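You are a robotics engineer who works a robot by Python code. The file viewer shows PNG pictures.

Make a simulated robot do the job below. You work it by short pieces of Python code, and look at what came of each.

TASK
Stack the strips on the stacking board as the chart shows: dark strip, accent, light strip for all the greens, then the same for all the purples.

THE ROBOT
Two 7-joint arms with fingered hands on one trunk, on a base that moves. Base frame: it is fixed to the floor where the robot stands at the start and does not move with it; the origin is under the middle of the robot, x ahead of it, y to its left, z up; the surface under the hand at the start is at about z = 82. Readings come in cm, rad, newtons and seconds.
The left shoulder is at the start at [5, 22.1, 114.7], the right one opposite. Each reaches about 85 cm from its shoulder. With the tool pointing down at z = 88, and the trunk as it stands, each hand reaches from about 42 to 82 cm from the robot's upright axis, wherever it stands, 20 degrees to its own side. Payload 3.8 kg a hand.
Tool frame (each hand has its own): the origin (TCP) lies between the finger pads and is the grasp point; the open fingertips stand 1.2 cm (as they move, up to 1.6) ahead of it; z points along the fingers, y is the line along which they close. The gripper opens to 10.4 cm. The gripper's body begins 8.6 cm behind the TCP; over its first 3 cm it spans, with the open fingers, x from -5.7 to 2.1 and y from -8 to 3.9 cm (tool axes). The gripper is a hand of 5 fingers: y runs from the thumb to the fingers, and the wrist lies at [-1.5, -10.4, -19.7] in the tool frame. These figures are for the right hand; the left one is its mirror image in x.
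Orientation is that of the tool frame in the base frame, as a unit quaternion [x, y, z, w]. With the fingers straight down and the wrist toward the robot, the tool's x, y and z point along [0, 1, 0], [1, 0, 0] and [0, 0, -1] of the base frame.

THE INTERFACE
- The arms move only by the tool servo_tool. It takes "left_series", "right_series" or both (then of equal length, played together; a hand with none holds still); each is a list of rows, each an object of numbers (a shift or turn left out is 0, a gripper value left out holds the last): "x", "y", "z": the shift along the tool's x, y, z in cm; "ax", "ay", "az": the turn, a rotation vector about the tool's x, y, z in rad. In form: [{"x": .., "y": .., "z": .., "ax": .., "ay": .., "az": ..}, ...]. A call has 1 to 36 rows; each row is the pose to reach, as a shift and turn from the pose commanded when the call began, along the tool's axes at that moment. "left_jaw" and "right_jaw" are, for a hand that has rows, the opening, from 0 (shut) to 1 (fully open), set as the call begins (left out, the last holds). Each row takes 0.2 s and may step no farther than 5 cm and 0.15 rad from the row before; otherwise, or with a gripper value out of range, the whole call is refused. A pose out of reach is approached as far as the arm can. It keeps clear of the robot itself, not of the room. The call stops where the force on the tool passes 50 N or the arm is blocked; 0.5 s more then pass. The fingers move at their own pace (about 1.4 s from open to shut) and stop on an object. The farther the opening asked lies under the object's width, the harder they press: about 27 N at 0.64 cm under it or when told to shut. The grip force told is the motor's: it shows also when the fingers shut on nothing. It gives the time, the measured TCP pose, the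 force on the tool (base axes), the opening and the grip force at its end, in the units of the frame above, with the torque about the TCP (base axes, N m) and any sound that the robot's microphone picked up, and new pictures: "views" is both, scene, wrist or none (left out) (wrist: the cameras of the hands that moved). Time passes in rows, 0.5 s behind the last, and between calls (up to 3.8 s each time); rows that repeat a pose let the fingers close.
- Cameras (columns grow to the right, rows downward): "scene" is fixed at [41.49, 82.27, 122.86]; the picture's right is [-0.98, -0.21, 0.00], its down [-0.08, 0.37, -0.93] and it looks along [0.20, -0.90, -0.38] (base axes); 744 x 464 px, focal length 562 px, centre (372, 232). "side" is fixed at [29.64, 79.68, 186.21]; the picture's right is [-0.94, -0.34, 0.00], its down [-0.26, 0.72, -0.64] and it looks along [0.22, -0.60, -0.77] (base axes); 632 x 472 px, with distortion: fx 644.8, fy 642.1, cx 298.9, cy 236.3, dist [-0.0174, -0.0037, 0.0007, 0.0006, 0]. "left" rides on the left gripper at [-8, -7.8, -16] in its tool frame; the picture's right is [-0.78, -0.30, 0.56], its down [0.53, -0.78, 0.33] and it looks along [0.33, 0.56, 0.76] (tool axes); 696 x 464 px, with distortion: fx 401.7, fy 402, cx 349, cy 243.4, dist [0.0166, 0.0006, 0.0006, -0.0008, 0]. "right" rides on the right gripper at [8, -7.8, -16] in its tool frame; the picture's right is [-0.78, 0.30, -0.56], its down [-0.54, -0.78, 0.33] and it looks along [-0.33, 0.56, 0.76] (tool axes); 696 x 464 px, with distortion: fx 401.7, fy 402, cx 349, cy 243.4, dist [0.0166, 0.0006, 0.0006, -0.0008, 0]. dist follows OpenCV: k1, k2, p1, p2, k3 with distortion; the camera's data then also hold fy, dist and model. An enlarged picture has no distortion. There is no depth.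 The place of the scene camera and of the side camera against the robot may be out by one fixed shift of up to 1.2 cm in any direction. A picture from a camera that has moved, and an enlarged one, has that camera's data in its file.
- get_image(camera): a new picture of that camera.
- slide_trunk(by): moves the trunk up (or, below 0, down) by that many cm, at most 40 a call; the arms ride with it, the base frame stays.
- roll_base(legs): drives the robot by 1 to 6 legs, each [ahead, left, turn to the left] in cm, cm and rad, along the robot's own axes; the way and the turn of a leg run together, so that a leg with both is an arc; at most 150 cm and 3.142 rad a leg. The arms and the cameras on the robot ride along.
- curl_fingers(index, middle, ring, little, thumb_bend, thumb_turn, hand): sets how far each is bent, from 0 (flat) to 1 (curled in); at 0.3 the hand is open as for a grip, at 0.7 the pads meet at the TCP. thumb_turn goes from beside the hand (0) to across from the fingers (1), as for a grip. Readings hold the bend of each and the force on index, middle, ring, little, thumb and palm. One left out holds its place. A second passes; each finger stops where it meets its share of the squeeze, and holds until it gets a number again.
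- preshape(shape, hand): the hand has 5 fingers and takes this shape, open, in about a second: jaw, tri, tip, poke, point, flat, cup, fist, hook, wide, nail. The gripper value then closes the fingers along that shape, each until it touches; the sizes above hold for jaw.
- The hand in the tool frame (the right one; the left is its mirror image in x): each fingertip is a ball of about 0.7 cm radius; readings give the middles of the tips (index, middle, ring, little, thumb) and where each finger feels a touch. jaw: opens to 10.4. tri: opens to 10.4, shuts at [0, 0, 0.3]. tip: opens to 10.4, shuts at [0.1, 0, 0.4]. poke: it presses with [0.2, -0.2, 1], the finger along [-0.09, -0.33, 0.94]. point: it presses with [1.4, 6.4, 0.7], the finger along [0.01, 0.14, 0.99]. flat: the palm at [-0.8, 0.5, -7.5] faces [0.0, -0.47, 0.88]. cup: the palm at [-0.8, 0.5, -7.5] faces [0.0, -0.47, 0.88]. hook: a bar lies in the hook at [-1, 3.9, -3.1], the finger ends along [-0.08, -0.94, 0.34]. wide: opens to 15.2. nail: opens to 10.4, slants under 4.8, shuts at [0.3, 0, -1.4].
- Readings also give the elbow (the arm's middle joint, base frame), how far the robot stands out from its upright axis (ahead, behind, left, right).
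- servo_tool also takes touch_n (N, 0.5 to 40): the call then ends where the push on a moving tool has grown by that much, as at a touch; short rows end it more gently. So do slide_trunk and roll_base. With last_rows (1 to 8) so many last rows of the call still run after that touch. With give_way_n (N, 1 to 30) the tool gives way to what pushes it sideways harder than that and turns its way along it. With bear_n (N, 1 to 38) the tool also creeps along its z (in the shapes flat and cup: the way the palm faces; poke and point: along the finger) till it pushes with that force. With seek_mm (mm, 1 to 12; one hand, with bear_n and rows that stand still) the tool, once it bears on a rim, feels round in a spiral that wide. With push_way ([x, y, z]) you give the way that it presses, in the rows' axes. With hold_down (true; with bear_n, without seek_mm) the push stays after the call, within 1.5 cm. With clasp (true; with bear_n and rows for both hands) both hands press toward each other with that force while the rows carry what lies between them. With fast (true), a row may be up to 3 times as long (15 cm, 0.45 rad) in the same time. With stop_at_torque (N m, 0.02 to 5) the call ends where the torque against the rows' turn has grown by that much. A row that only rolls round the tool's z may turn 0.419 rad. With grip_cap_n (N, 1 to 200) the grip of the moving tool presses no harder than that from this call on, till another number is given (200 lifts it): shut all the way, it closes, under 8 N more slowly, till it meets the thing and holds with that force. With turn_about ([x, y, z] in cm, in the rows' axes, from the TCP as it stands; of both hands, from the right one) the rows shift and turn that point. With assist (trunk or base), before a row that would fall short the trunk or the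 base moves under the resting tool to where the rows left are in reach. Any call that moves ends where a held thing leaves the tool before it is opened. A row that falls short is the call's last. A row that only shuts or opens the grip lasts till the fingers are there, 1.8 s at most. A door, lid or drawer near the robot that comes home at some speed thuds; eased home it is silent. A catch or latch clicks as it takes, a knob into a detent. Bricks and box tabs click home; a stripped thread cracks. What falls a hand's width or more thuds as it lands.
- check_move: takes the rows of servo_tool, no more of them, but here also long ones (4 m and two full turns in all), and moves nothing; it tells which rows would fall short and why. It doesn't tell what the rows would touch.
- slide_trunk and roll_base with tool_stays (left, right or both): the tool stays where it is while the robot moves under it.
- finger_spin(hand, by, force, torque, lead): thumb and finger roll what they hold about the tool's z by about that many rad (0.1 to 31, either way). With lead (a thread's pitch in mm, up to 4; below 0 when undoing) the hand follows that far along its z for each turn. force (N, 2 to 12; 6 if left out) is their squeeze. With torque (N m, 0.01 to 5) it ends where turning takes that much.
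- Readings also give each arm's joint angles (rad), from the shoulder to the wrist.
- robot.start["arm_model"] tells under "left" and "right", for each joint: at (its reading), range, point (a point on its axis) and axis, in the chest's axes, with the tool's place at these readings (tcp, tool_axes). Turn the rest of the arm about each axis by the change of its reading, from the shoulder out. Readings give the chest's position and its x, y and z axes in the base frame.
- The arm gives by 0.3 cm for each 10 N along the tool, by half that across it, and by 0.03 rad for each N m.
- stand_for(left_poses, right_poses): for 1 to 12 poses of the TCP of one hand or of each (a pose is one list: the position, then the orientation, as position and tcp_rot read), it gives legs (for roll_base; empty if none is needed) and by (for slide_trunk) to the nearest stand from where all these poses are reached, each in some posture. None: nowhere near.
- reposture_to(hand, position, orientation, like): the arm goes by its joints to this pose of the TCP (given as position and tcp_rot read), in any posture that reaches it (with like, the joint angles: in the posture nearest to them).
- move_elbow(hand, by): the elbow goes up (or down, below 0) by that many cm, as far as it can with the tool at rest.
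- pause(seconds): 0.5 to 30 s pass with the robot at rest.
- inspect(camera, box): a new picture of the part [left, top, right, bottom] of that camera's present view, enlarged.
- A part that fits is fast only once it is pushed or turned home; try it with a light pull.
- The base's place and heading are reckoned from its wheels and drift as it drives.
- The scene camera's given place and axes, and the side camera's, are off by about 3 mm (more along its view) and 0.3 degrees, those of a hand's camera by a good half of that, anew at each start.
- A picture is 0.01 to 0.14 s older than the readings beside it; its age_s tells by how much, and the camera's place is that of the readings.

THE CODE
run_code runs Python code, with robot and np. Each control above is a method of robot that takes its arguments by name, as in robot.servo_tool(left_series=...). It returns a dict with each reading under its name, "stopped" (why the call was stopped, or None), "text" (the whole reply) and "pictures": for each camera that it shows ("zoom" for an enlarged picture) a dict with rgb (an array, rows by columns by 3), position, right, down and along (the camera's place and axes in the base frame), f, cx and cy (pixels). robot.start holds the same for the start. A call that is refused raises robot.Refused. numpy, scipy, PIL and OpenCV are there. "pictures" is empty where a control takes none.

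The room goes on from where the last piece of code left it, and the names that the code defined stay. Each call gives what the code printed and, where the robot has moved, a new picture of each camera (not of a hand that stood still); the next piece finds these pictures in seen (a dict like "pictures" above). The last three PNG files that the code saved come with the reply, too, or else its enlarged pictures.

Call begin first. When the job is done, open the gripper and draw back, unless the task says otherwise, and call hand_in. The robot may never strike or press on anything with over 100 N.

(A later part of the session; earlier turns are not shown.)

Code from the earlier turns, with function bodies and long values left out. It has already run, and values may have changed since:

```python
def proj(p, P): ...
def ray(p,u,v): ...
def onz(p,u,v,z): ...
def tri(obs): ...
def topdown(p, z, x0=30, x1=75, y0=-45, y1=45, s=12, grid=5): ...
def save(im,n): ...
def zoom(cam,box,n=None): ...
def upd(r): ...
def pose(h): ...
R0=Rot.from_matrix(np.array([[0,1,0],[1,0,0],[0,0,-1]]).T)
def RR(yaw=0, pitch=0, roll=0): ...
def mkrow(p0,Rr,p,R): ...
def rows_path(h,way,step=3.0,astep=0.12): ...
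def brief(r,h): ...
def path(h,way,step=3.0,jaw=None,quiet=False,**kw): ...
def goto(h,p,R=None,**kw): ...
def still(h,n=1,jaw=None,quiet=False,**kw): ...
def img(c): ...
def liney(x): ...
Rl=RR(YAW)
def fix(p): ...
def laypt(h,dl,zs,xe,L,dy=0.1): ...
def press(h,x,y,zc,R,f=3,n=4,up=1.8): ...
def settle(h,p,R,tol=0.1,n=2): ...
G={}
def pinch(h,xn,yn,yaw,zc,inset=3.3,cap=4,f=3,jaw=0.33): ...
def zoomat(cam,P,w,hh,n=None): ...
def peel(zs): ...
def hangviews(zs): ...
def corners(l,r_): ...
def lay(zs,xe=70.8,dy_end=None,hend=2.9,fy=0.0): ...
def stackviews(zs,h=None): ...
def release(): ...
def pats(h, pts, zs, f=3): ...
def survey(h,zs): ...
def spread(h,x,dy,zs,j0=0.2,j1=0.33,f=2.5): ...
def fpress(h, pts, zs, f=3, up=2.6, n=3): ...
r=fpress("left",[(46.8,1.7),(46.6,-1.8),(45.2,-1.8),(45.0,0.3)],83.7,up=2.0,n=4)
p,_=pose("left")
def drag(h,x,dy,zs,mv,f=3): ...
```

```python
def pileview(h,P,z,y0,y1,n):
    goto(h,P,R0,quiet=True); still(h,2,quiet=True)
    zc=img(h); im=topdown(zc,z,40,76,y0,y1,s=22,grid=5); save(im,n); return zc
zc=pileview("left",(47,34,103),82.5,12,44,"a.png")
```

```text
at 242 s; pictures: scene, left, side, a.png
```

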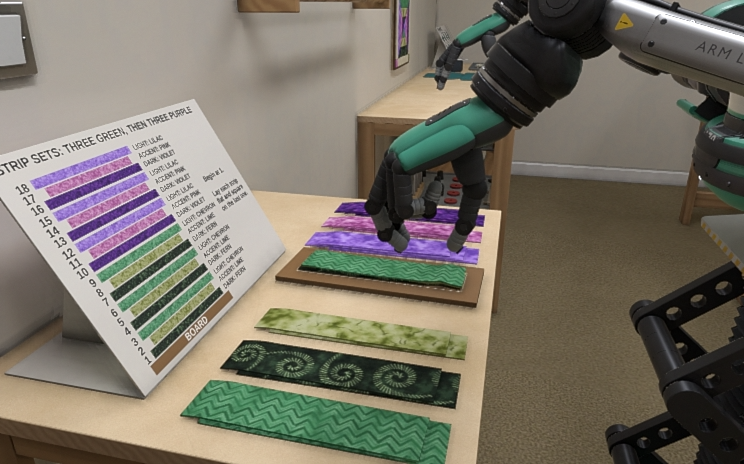

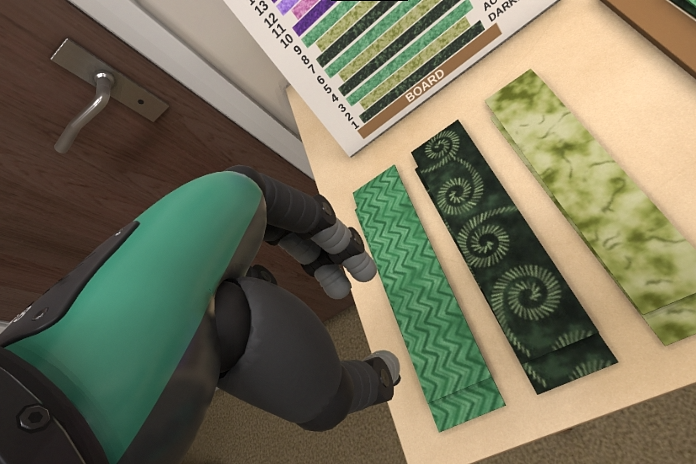

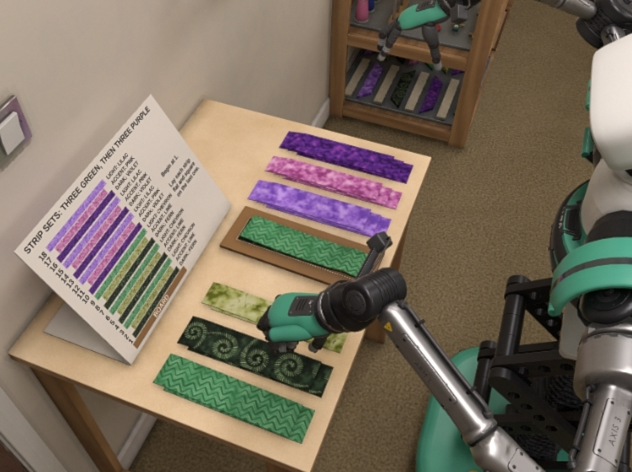

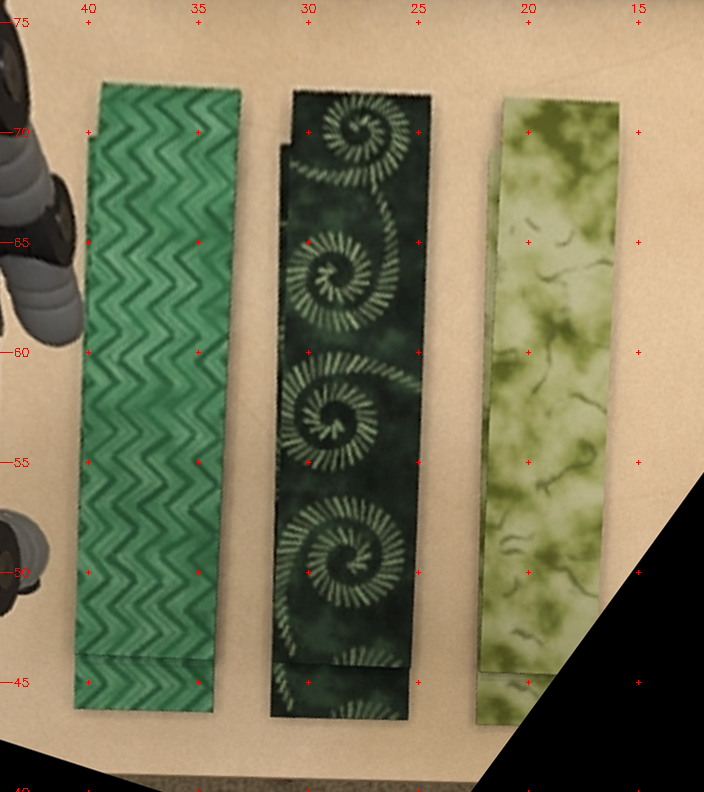

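```python
pinch("left",45.7,28.35,-2.1,83.63,inset=3.3)
zoomat("scene",(53,28,86),220,140,"a.png")
```

```text
left t 247.0 p [48.96, 28.3, 83.65] F [0.6, 0.6, 2.6] w 3.51 gf 0.0 ff [0.0, 0.0, 0.0, 0.0, 0.0, 0.0] stop None
left t 249.5 p [48.93, 28.41, 83.66] F [0.2, 0.2, 4.3] w 0.0 gf 3.7 ff [0.0, 0.0, 0.0, 0.0, 0.0, 0.0] stop None
inset 3.23 dy 0.18 [[-0.8, 0.12, 0.39], [0.81, 0.36, 0.55], [2.46, -0.69, -5.97], [3.61, -0.67, -6.68], [0.12, -1.27, 0.39]]
left t 251.2 p [49.36, 28.26, 87.66] F [-0.5, 0.3, 0.4] w 0.0 gf 4.0 ff [0.1, 0.0, 0.1, 0.1, 0.1, 0.0] stop None
at 251 s; pictures: scene, left, side, a.png
```

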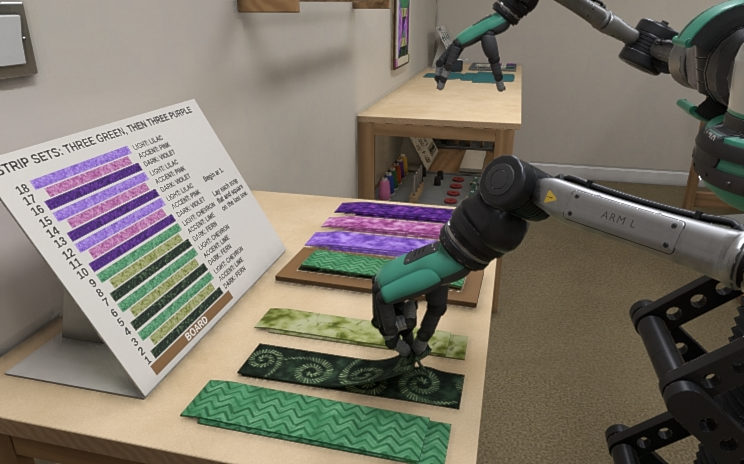

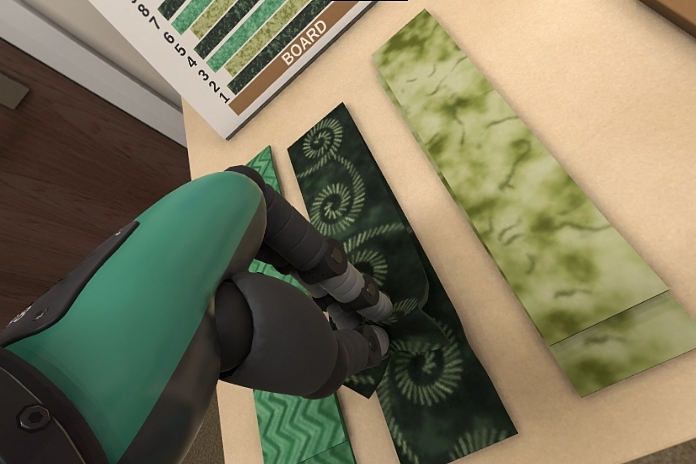

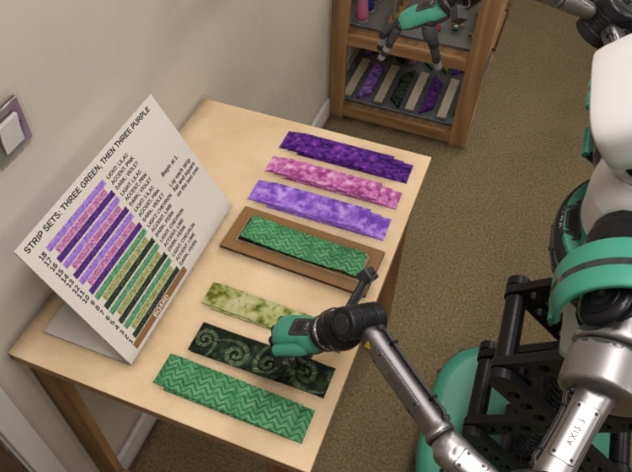

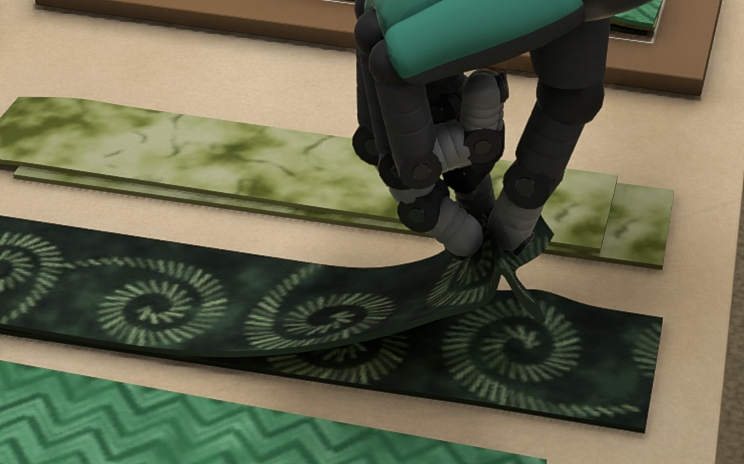

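```python
ZS=83.8
peel(ZS); upd(robot.pause(seconds=2)); Z=hangviews(ZS)
```

```text
left t 262.3 p [70.15, 1.41, 109.74] F [0.3, 0.9, 0.5] w 0.0 gf 4.0 ff [0.1, 0.1, 0.0, 0.0, 0.1, 0.0] stop None
at 265 s; pictures: scene, left, side, a.png, b.png, c.png
```

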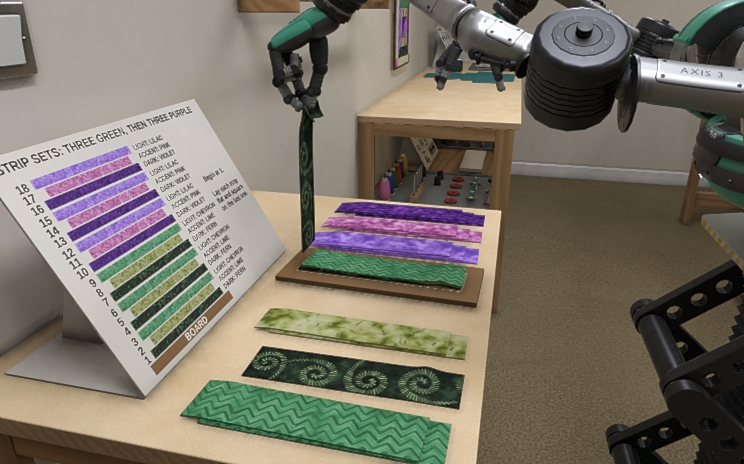

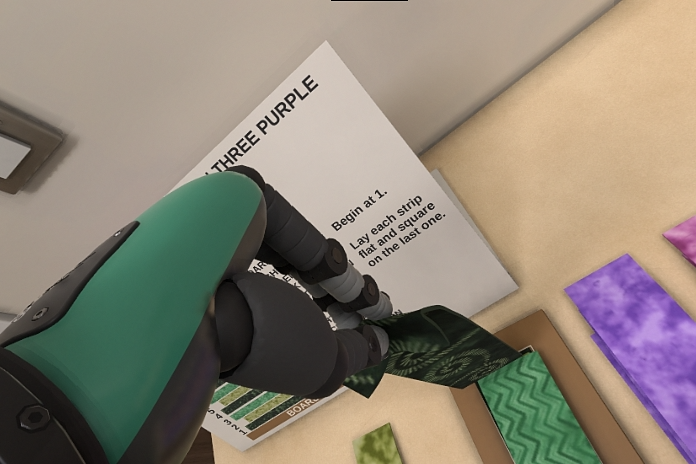

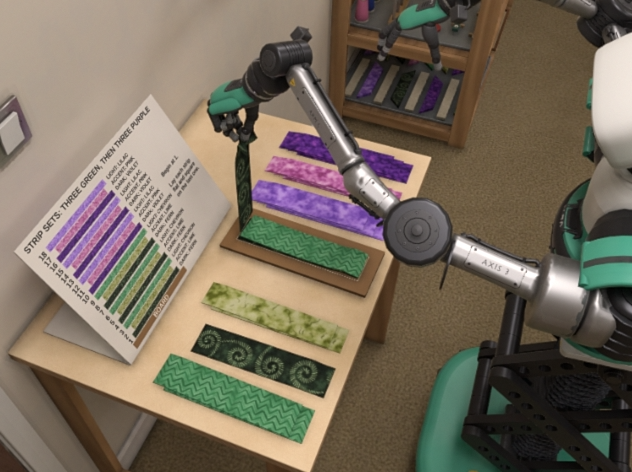

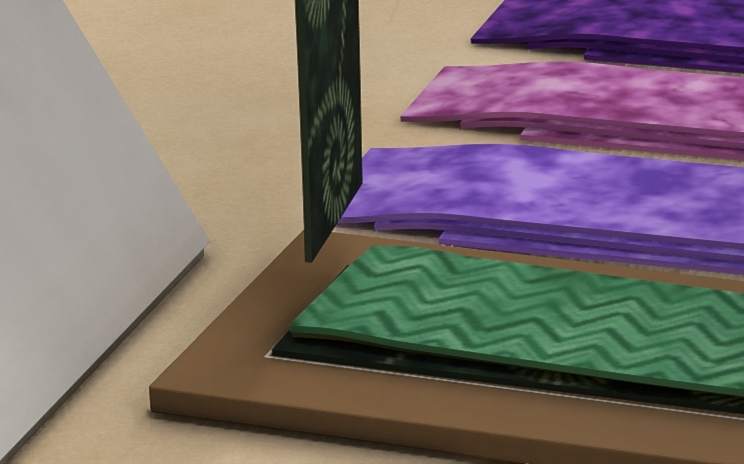

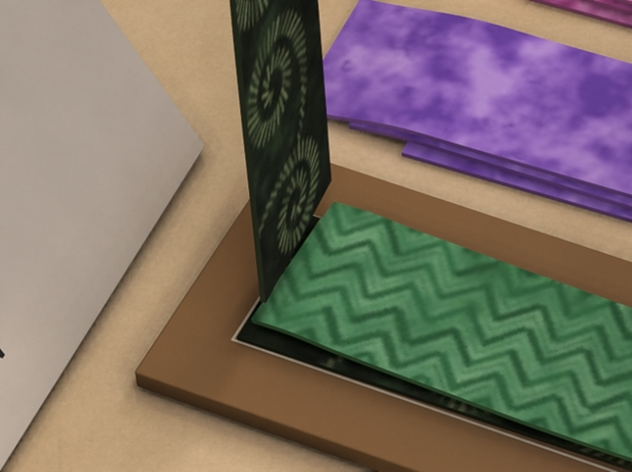

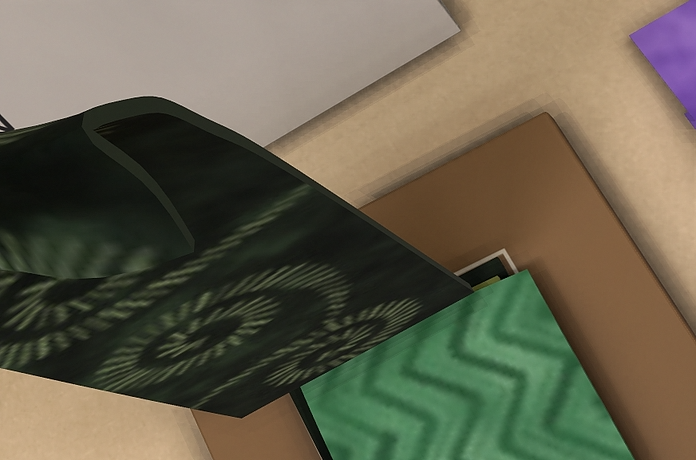

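```python
corners([(312,262),(265,302),(244,418)],[(362,183),(331,180),(473,291)])
lay(ZS+0.05,xe=70.9,fy=0.2,hend=3.1); stackviews(ZS)
```

```text
[69.63  4.9  86.53] [array([ 0.6, -1.2]), array([-4.5,  0. ]), array([4.8, 4.4])]
[69.8  -1.33 86.4 ] [array([10. ,  0.5]), array([-6.9, -0.1]), array([-1.5, -2.6])]
mid-tcp [ -0.44   0.39 -23.28] yaw 1.7 width 6.23
left t 279.7 p [50.31, 2.48, 87.65] F [0.3, -0.3, 0.4] w 0.0 gf 3.9 ff [0.1, 0.0, 0.0, 0.0, 0.0, 0.0] stop None
at 280 s; pictures: scene, left, side, a.png, b.png
```

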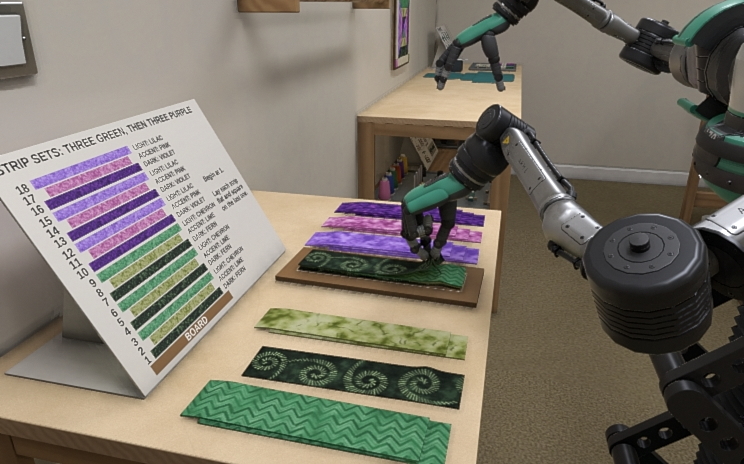

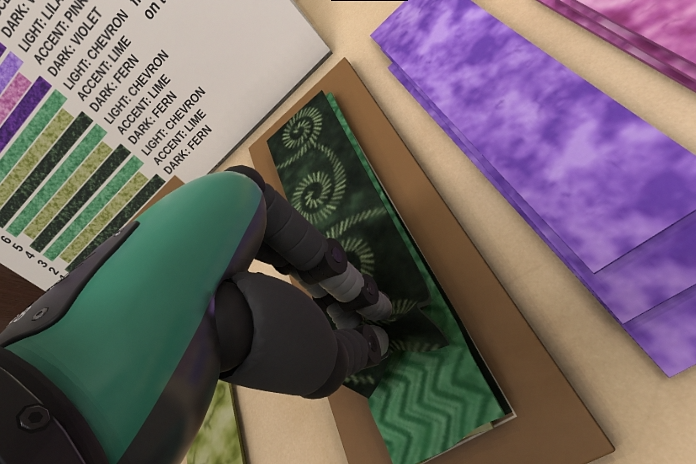

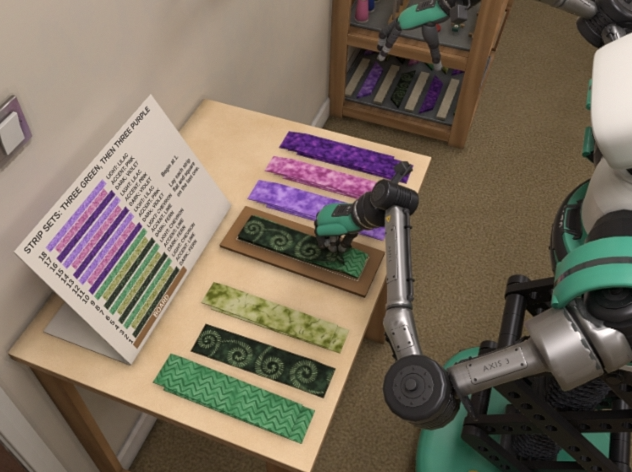

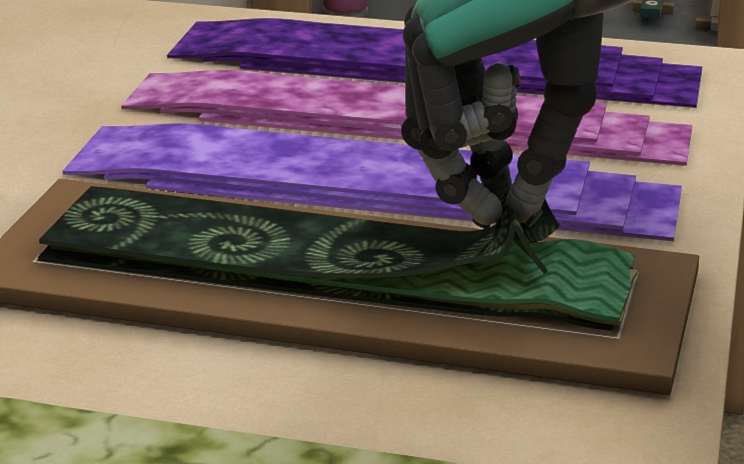

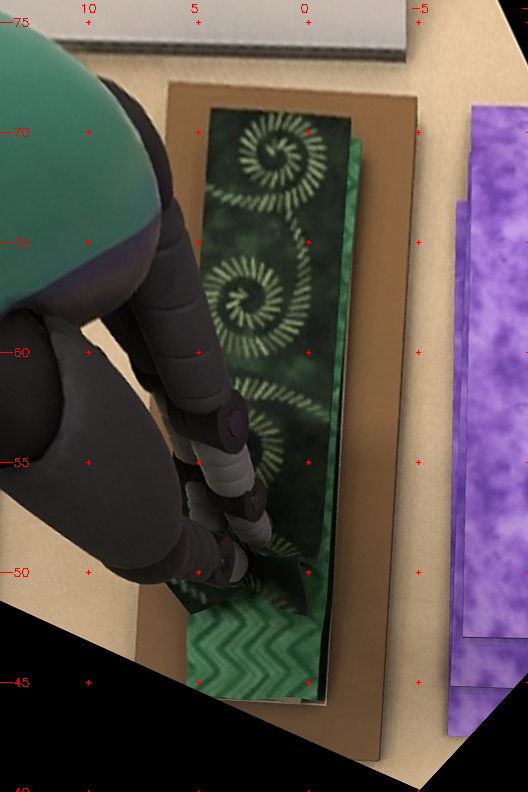

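```python
def nudge(d):
    h=G["h"]; p,R=pose(h)
    return goto(h,p+np.array(d,float),R,step=0.2)
nudge((-0.35,-0.25,-0.15))
release()
za=zoom("scene",[380,230,490,300],"c.png")
```

```text
left t 280.6 p [49.81, 2.21, 87.72] F [-0.9, -0.8, -0.1] w 0.0 gf 3.8 ff [0.1, 0.0, 0.0, 0.0, 0.1, 0.1] stop None
left t 282.6 p [49.81, 2.22, 87.72] F [-0.6, -0.5, 0.4] w 3.73 gf 0.1 ff [0.1, 0.1, 0.1, 0.1, 0.0, 0.1] stop None
at 284 s; pictures: scene, left, side, c.png
```

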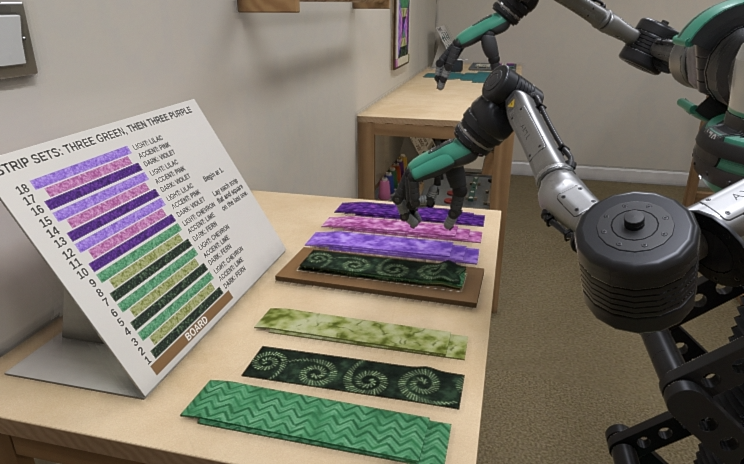

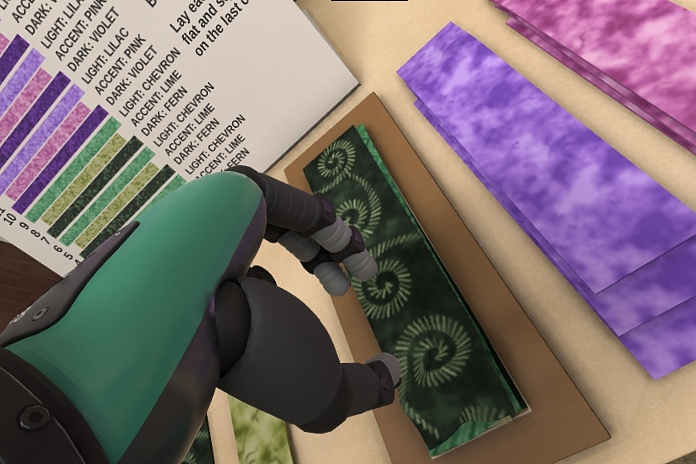

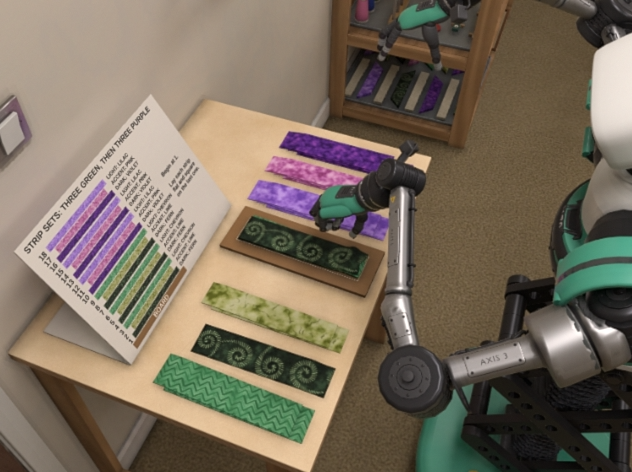

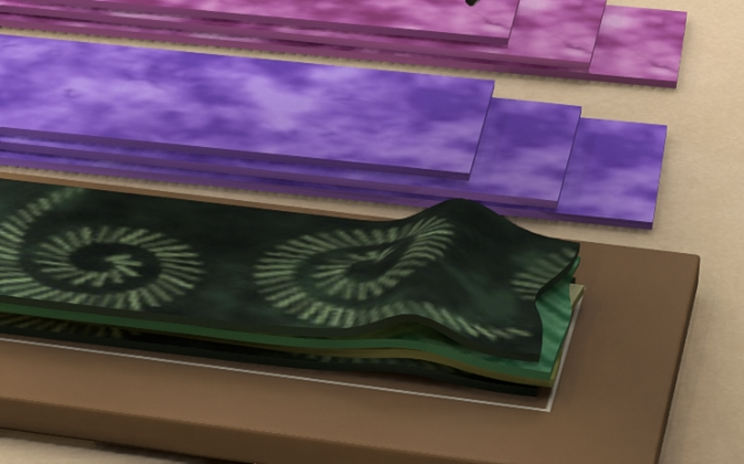

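```python
def finish(h,zs,pts=((47.3,-1.5),(47.3,1.5),(45.6,0))):
    r=fpress(h,list(pts),zs,up=2.2,n=4)
    p,_=pose(h); goto(h,p+[1,0,5],Rl,quiet=True)
    zc=survey(h,zs+0.1)
    zoomat("scene",(48.5,2.5,zs),110,70,"c.png")
finish("left",83.93)
```

```text
left t 288.1 p [41.47, 1.46, 84.99] F [-0.1, -0.8, 2.4] w 9.76 gf 0.1 ff [0.0, 0.1, 0.0, 0.0, 0.1, 0.0] stop None
left t 292.1 p [41.36, 4.41, 85.01] F [0.1, 0.2, 1.8] w 9.76 gf 0.1 ff [0.0, 0.1, 0.0, 0.0, 0.0, 0.1] stop None
left t 295.7 p [39.87, 3.01, 85.0] F [-0.1, 0.3, 1.4] w 9.74 gf 0.2 ff [0.1, 0.1, 0.0, 0.1, 0.1, 0.1] stop None
at 300 s; pictures: scene, left, side, b.png, a.png, c.png
```

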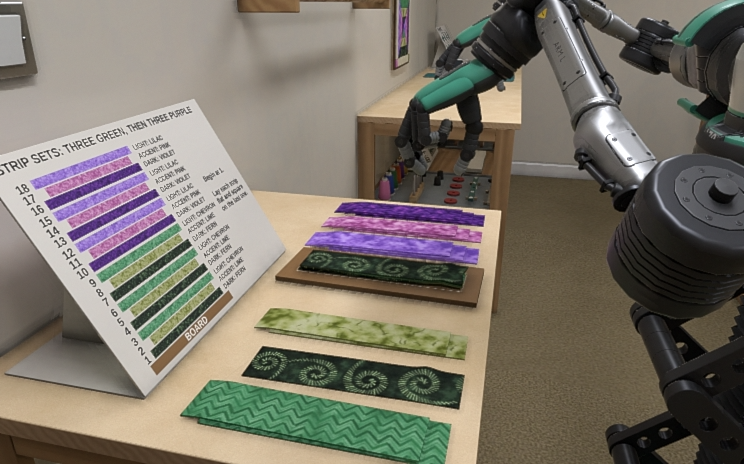

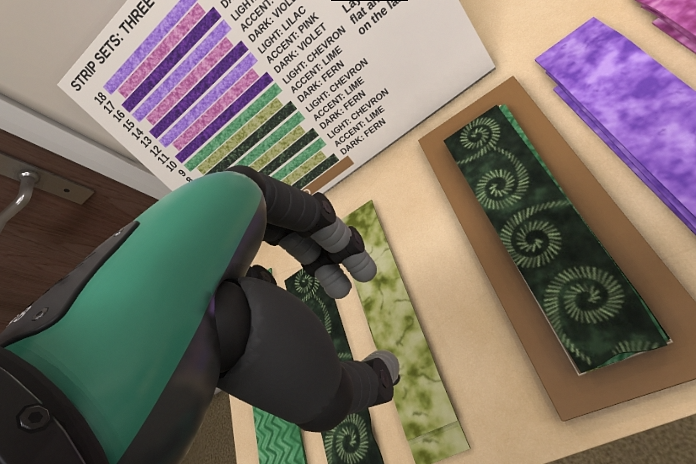

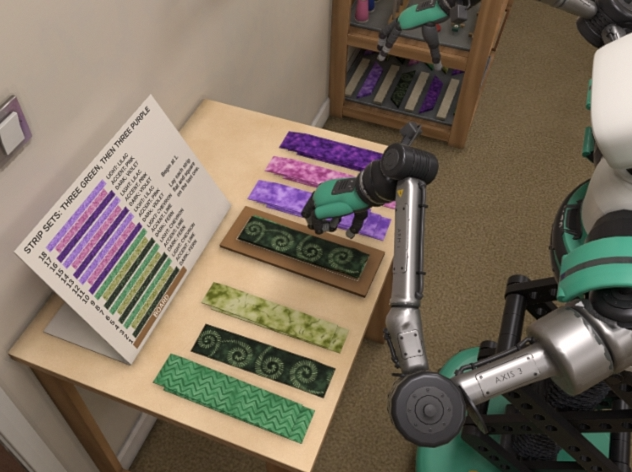

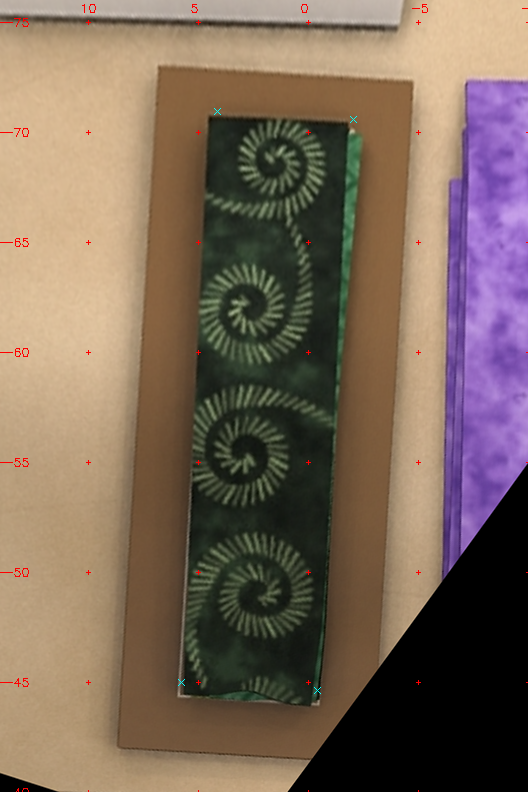

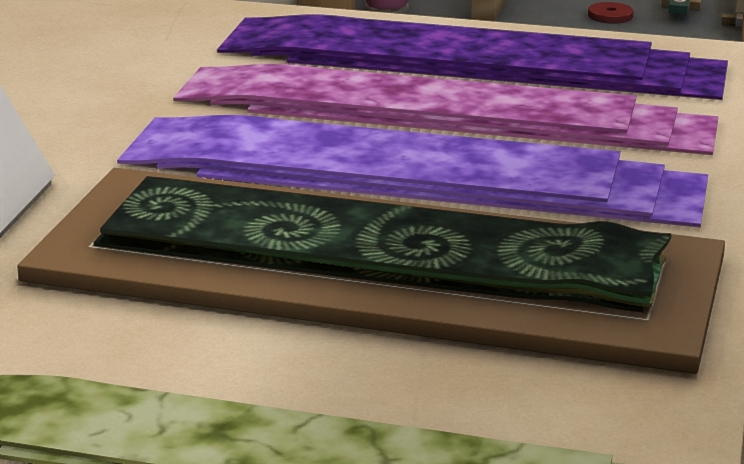

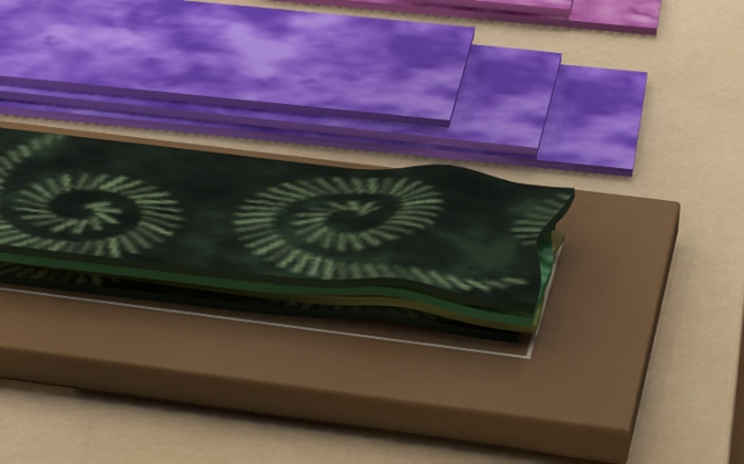

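```python
pinch("left",45.35,19.45,-2.3,83.63,inset=3.3,cap=3)
zoomat("scene",(53,19,86),200,125,"a.png")
```

```text
left t 305.3 p [48.69, 19.22, 83.58] F [-0.9, 0.2, 2.1] w 3.63 gf 0.1 ff [0.0, 0.0, 0.1, 0.1, 0.0, 0.0] stop None
left t 307.8 p [48.57, 19.15, 83.72] F [0.0, 0.0, 4.3] w 0.0 gf 3.4 ff [0.1, 0.1, 0.0, 0.0, 0.0, 0.1] stop None
inset 3.23 dy -0.17 [[-0.92, 0.45, 0.48], [0.97, 0.59, 0.27], [2.49, -0.75, -5.89], [3.59, -0.79, -6.46], [0.05, -1.06, 0.42]]
left t 309.9 p [48.96, 19.23, 87.74] F [0.9, -0.4, 0.0] w 0.0 gf 2.9 ff [0.1, 0.0, 0.0, 0.1, 0.0, 0.0] stop None
at 310 s; pictures: scene, left, side, a.png
```

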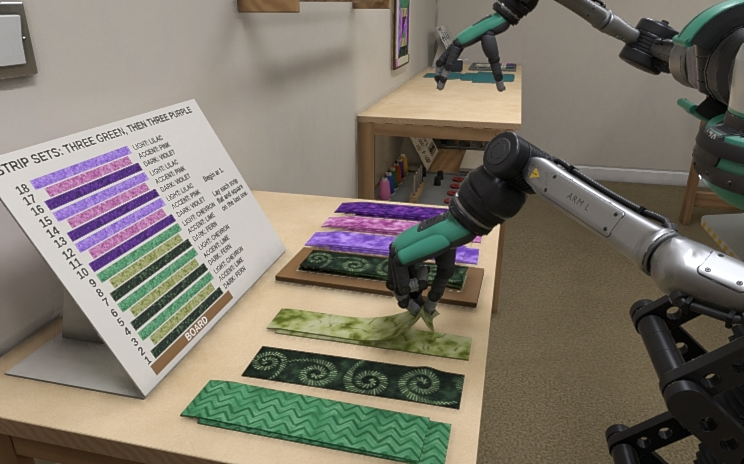

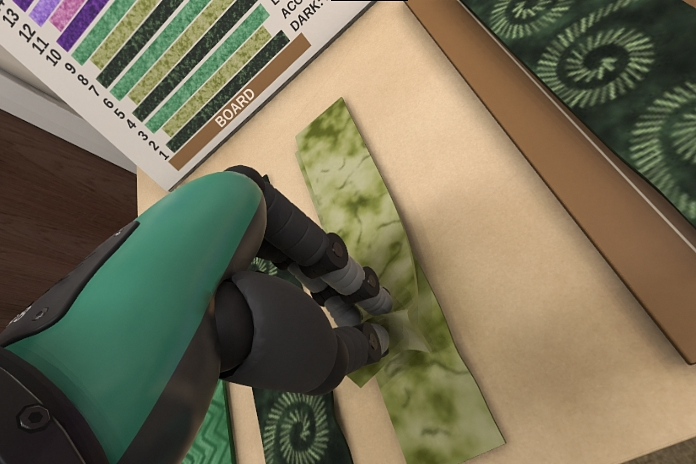

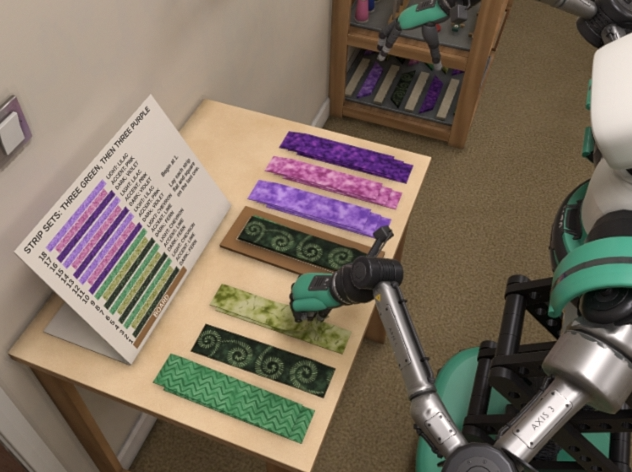

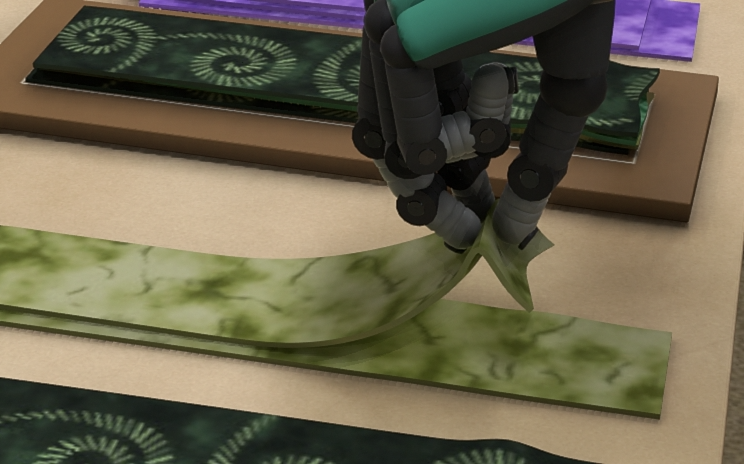

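```python
ZS=84.05
peel(ZS); upd(robot.pause(seconds=2)); Z=hangviews(ZS)
```

```text
left t 319.7 p [70.35, 0.81, 110.23] F [0.7, -0.4, -0.2] w 0.0 gf 3.7 ff [0.0, 0.1, 0.0, 0.1, 0.0, 0.1] stop None
at 322 s; pictures: scene, left, side, a.png, b.png, c.png
```

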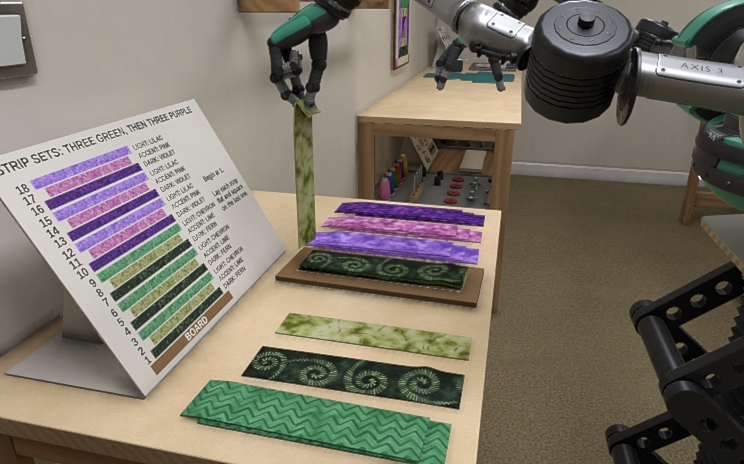

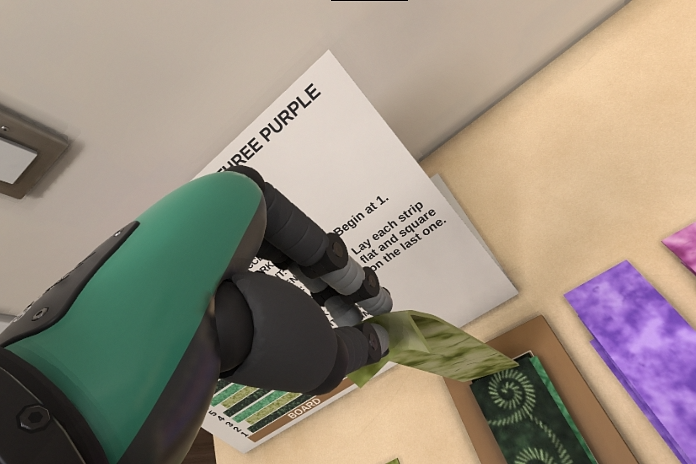

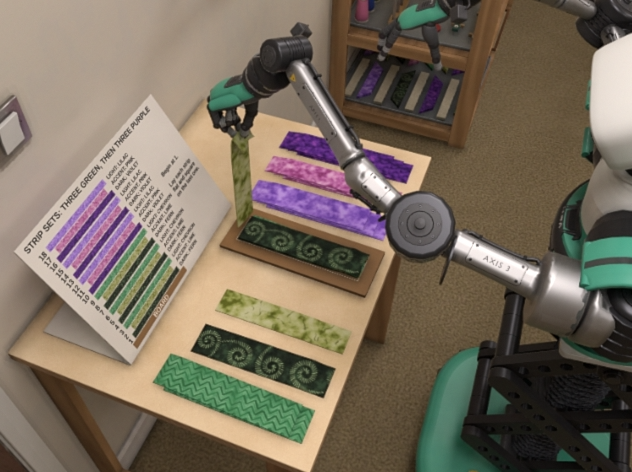

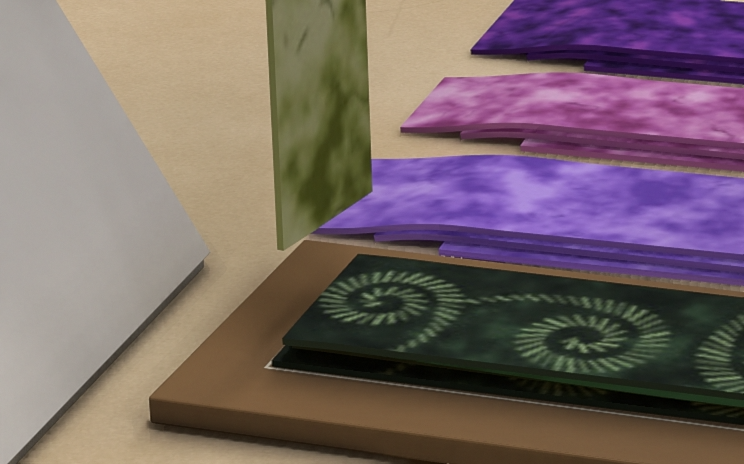

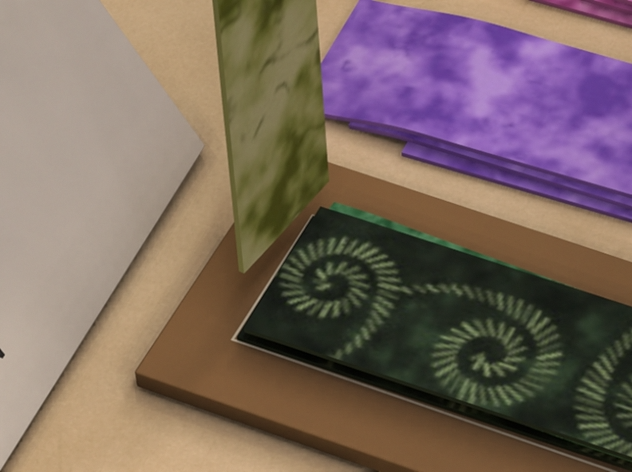

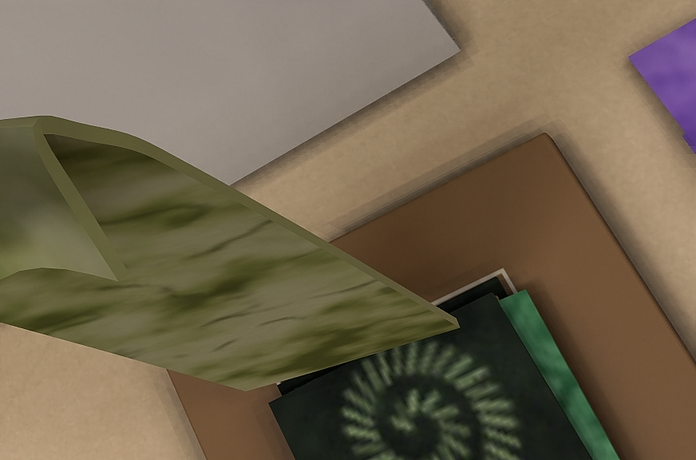

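```python
corners([(283,251),(244,273),(248,390)],[(373,191),(329,181),(458,327)])
lay(ZS+0.05,xe=70.8,fy=0.1,hend=3.1,dy_end=G["dy"]-0.15); stackviews(ZS)
```

```text
[70.68  4.07 86.74] [array([ 4.3, -0.2]), array([-1.9,  0.7]), array([-1.3, -2.1])]
[69.59 -1.08 86.65] [array([ 3.1, -0.4]), array([-2.3,  0.6]), array([ 0.2, -0.7])]
mid-tcp [ -0.22   0.68 -23.54] yaw -12.0 width 5.27
left t 332.6 p [50.23, 2.2, 88.09] F [-0.6, -0.6, -0.2] w 0.0 gf 2.8 ff [0.0, 0.1, 0.0, 0.0, 0.1, 0.0] stop None
at 333 s; pictures: scene, left, side, a.png, b.png
```

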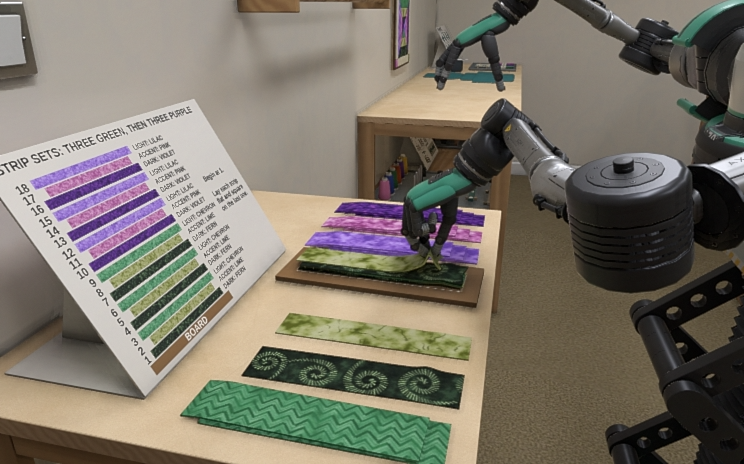

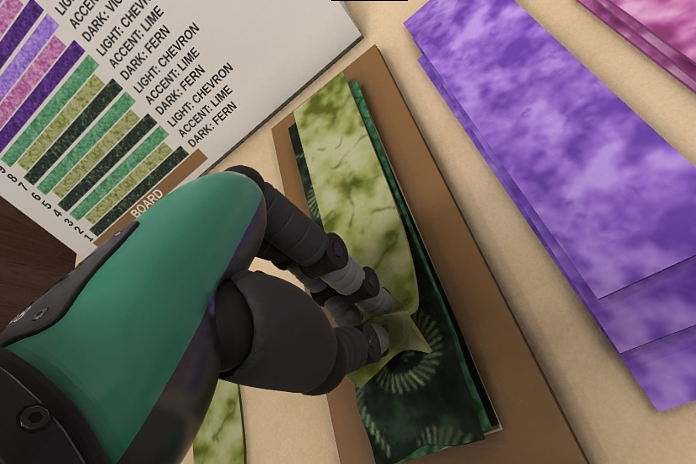

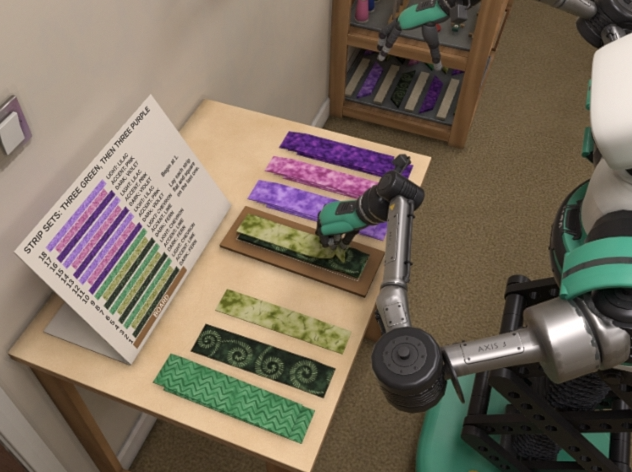

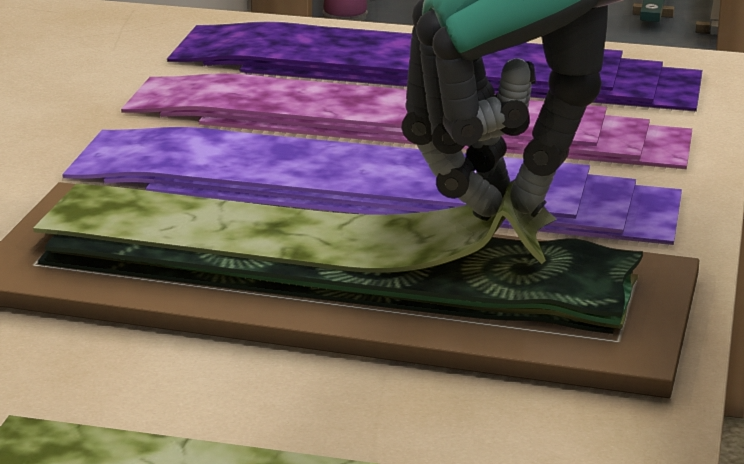

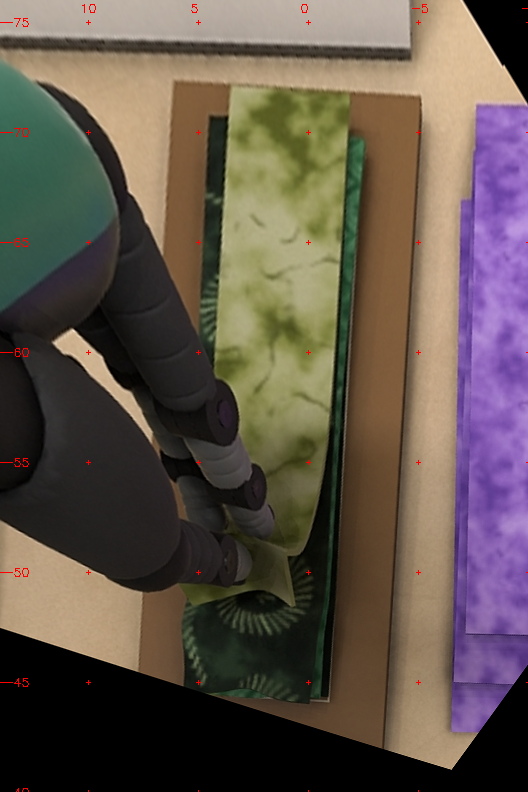

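```python
nudge((-1.0,0.05,-0.1)); stackviews(ZS)
```

```text
left t 334.4 p [49.21, 2.21, 88.1] F [0.4, -0.4, -0.7] w 0.0 gf 3.3 ff [0.0, 0.0, 0.0, 0.1, 0.0, 0.1] stop None
at 334 s; pictures: scene, left, side, a.png, b.png
```

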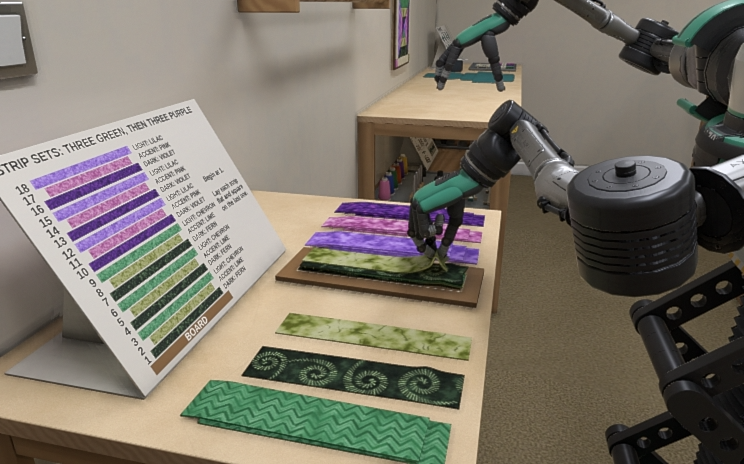

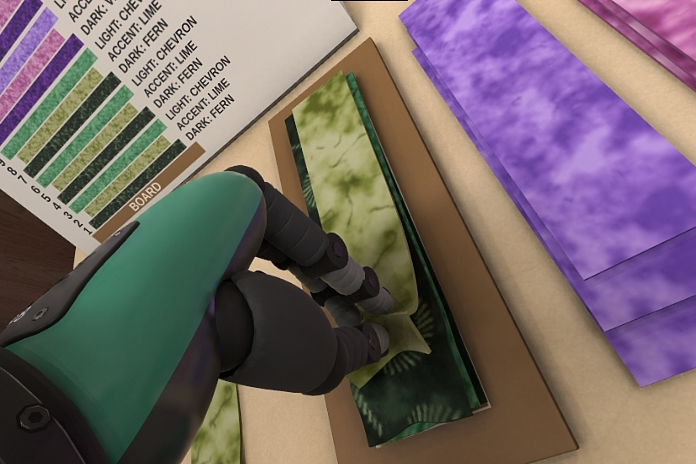

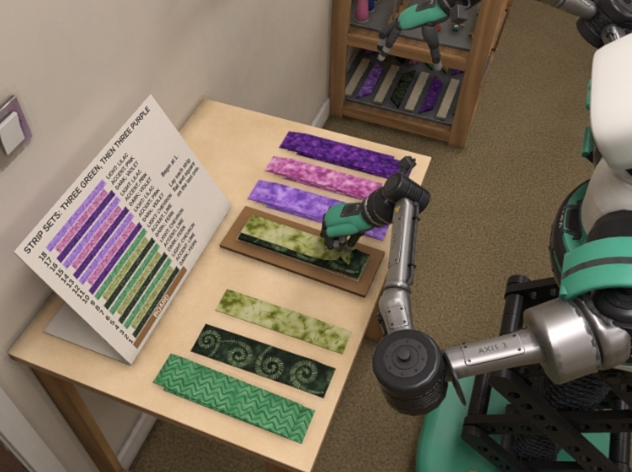

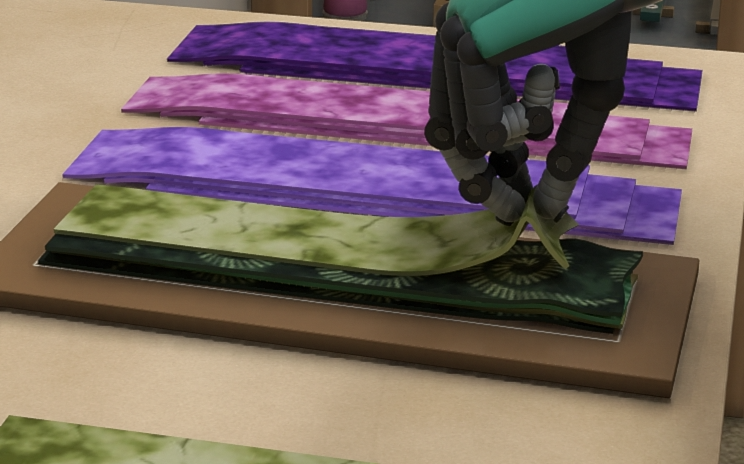

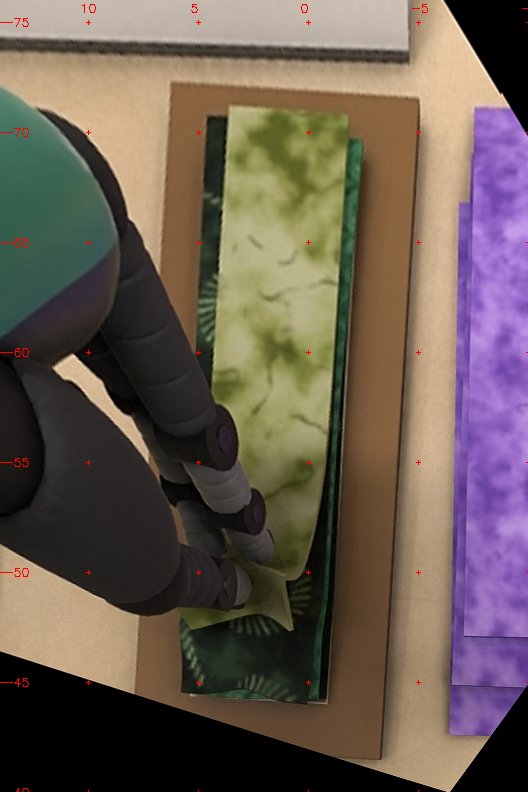

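```python
release(); finish("left",84.15,pts=((47.3,-1.2),(47.3,1.3),(45.6,0)))
```

```text
left t 336.3 p [49.21, 2.22, 88.12] F [1.2, -0.5, -0.3] w 3.59 gf 0.0 ff [0.1, 0.0, 0.0, 0.0, 0.1, 0.0] stop None
left t 341.5 p [41.59, 1.77, 85.22] F [-0.5, 0.7, 1.3] w 10.09 gf 0.1 ff [0.1, 0.0, 0.0, 0.1, 0.1, 0.0] stop None
left t 345.1 p [41.59, 4.03, 85.24] F [0.5, 0.8, 2.3] w 10.12 gf 0.1 ff [0.1, 0.1, 0.0, 0.0, 0.0, 0.1] stop None
left t 348.6 p [39.91, 2.93, 85.32] F [-0.5, 0.4, 2.0] w 10.12 gf 0.1 ff [0.0, 0.0, 0.1, 0.0, 0.1, 0.0] stop None
at 353 s; pictures: scene, left, side, b.png, a.png, c.png
```

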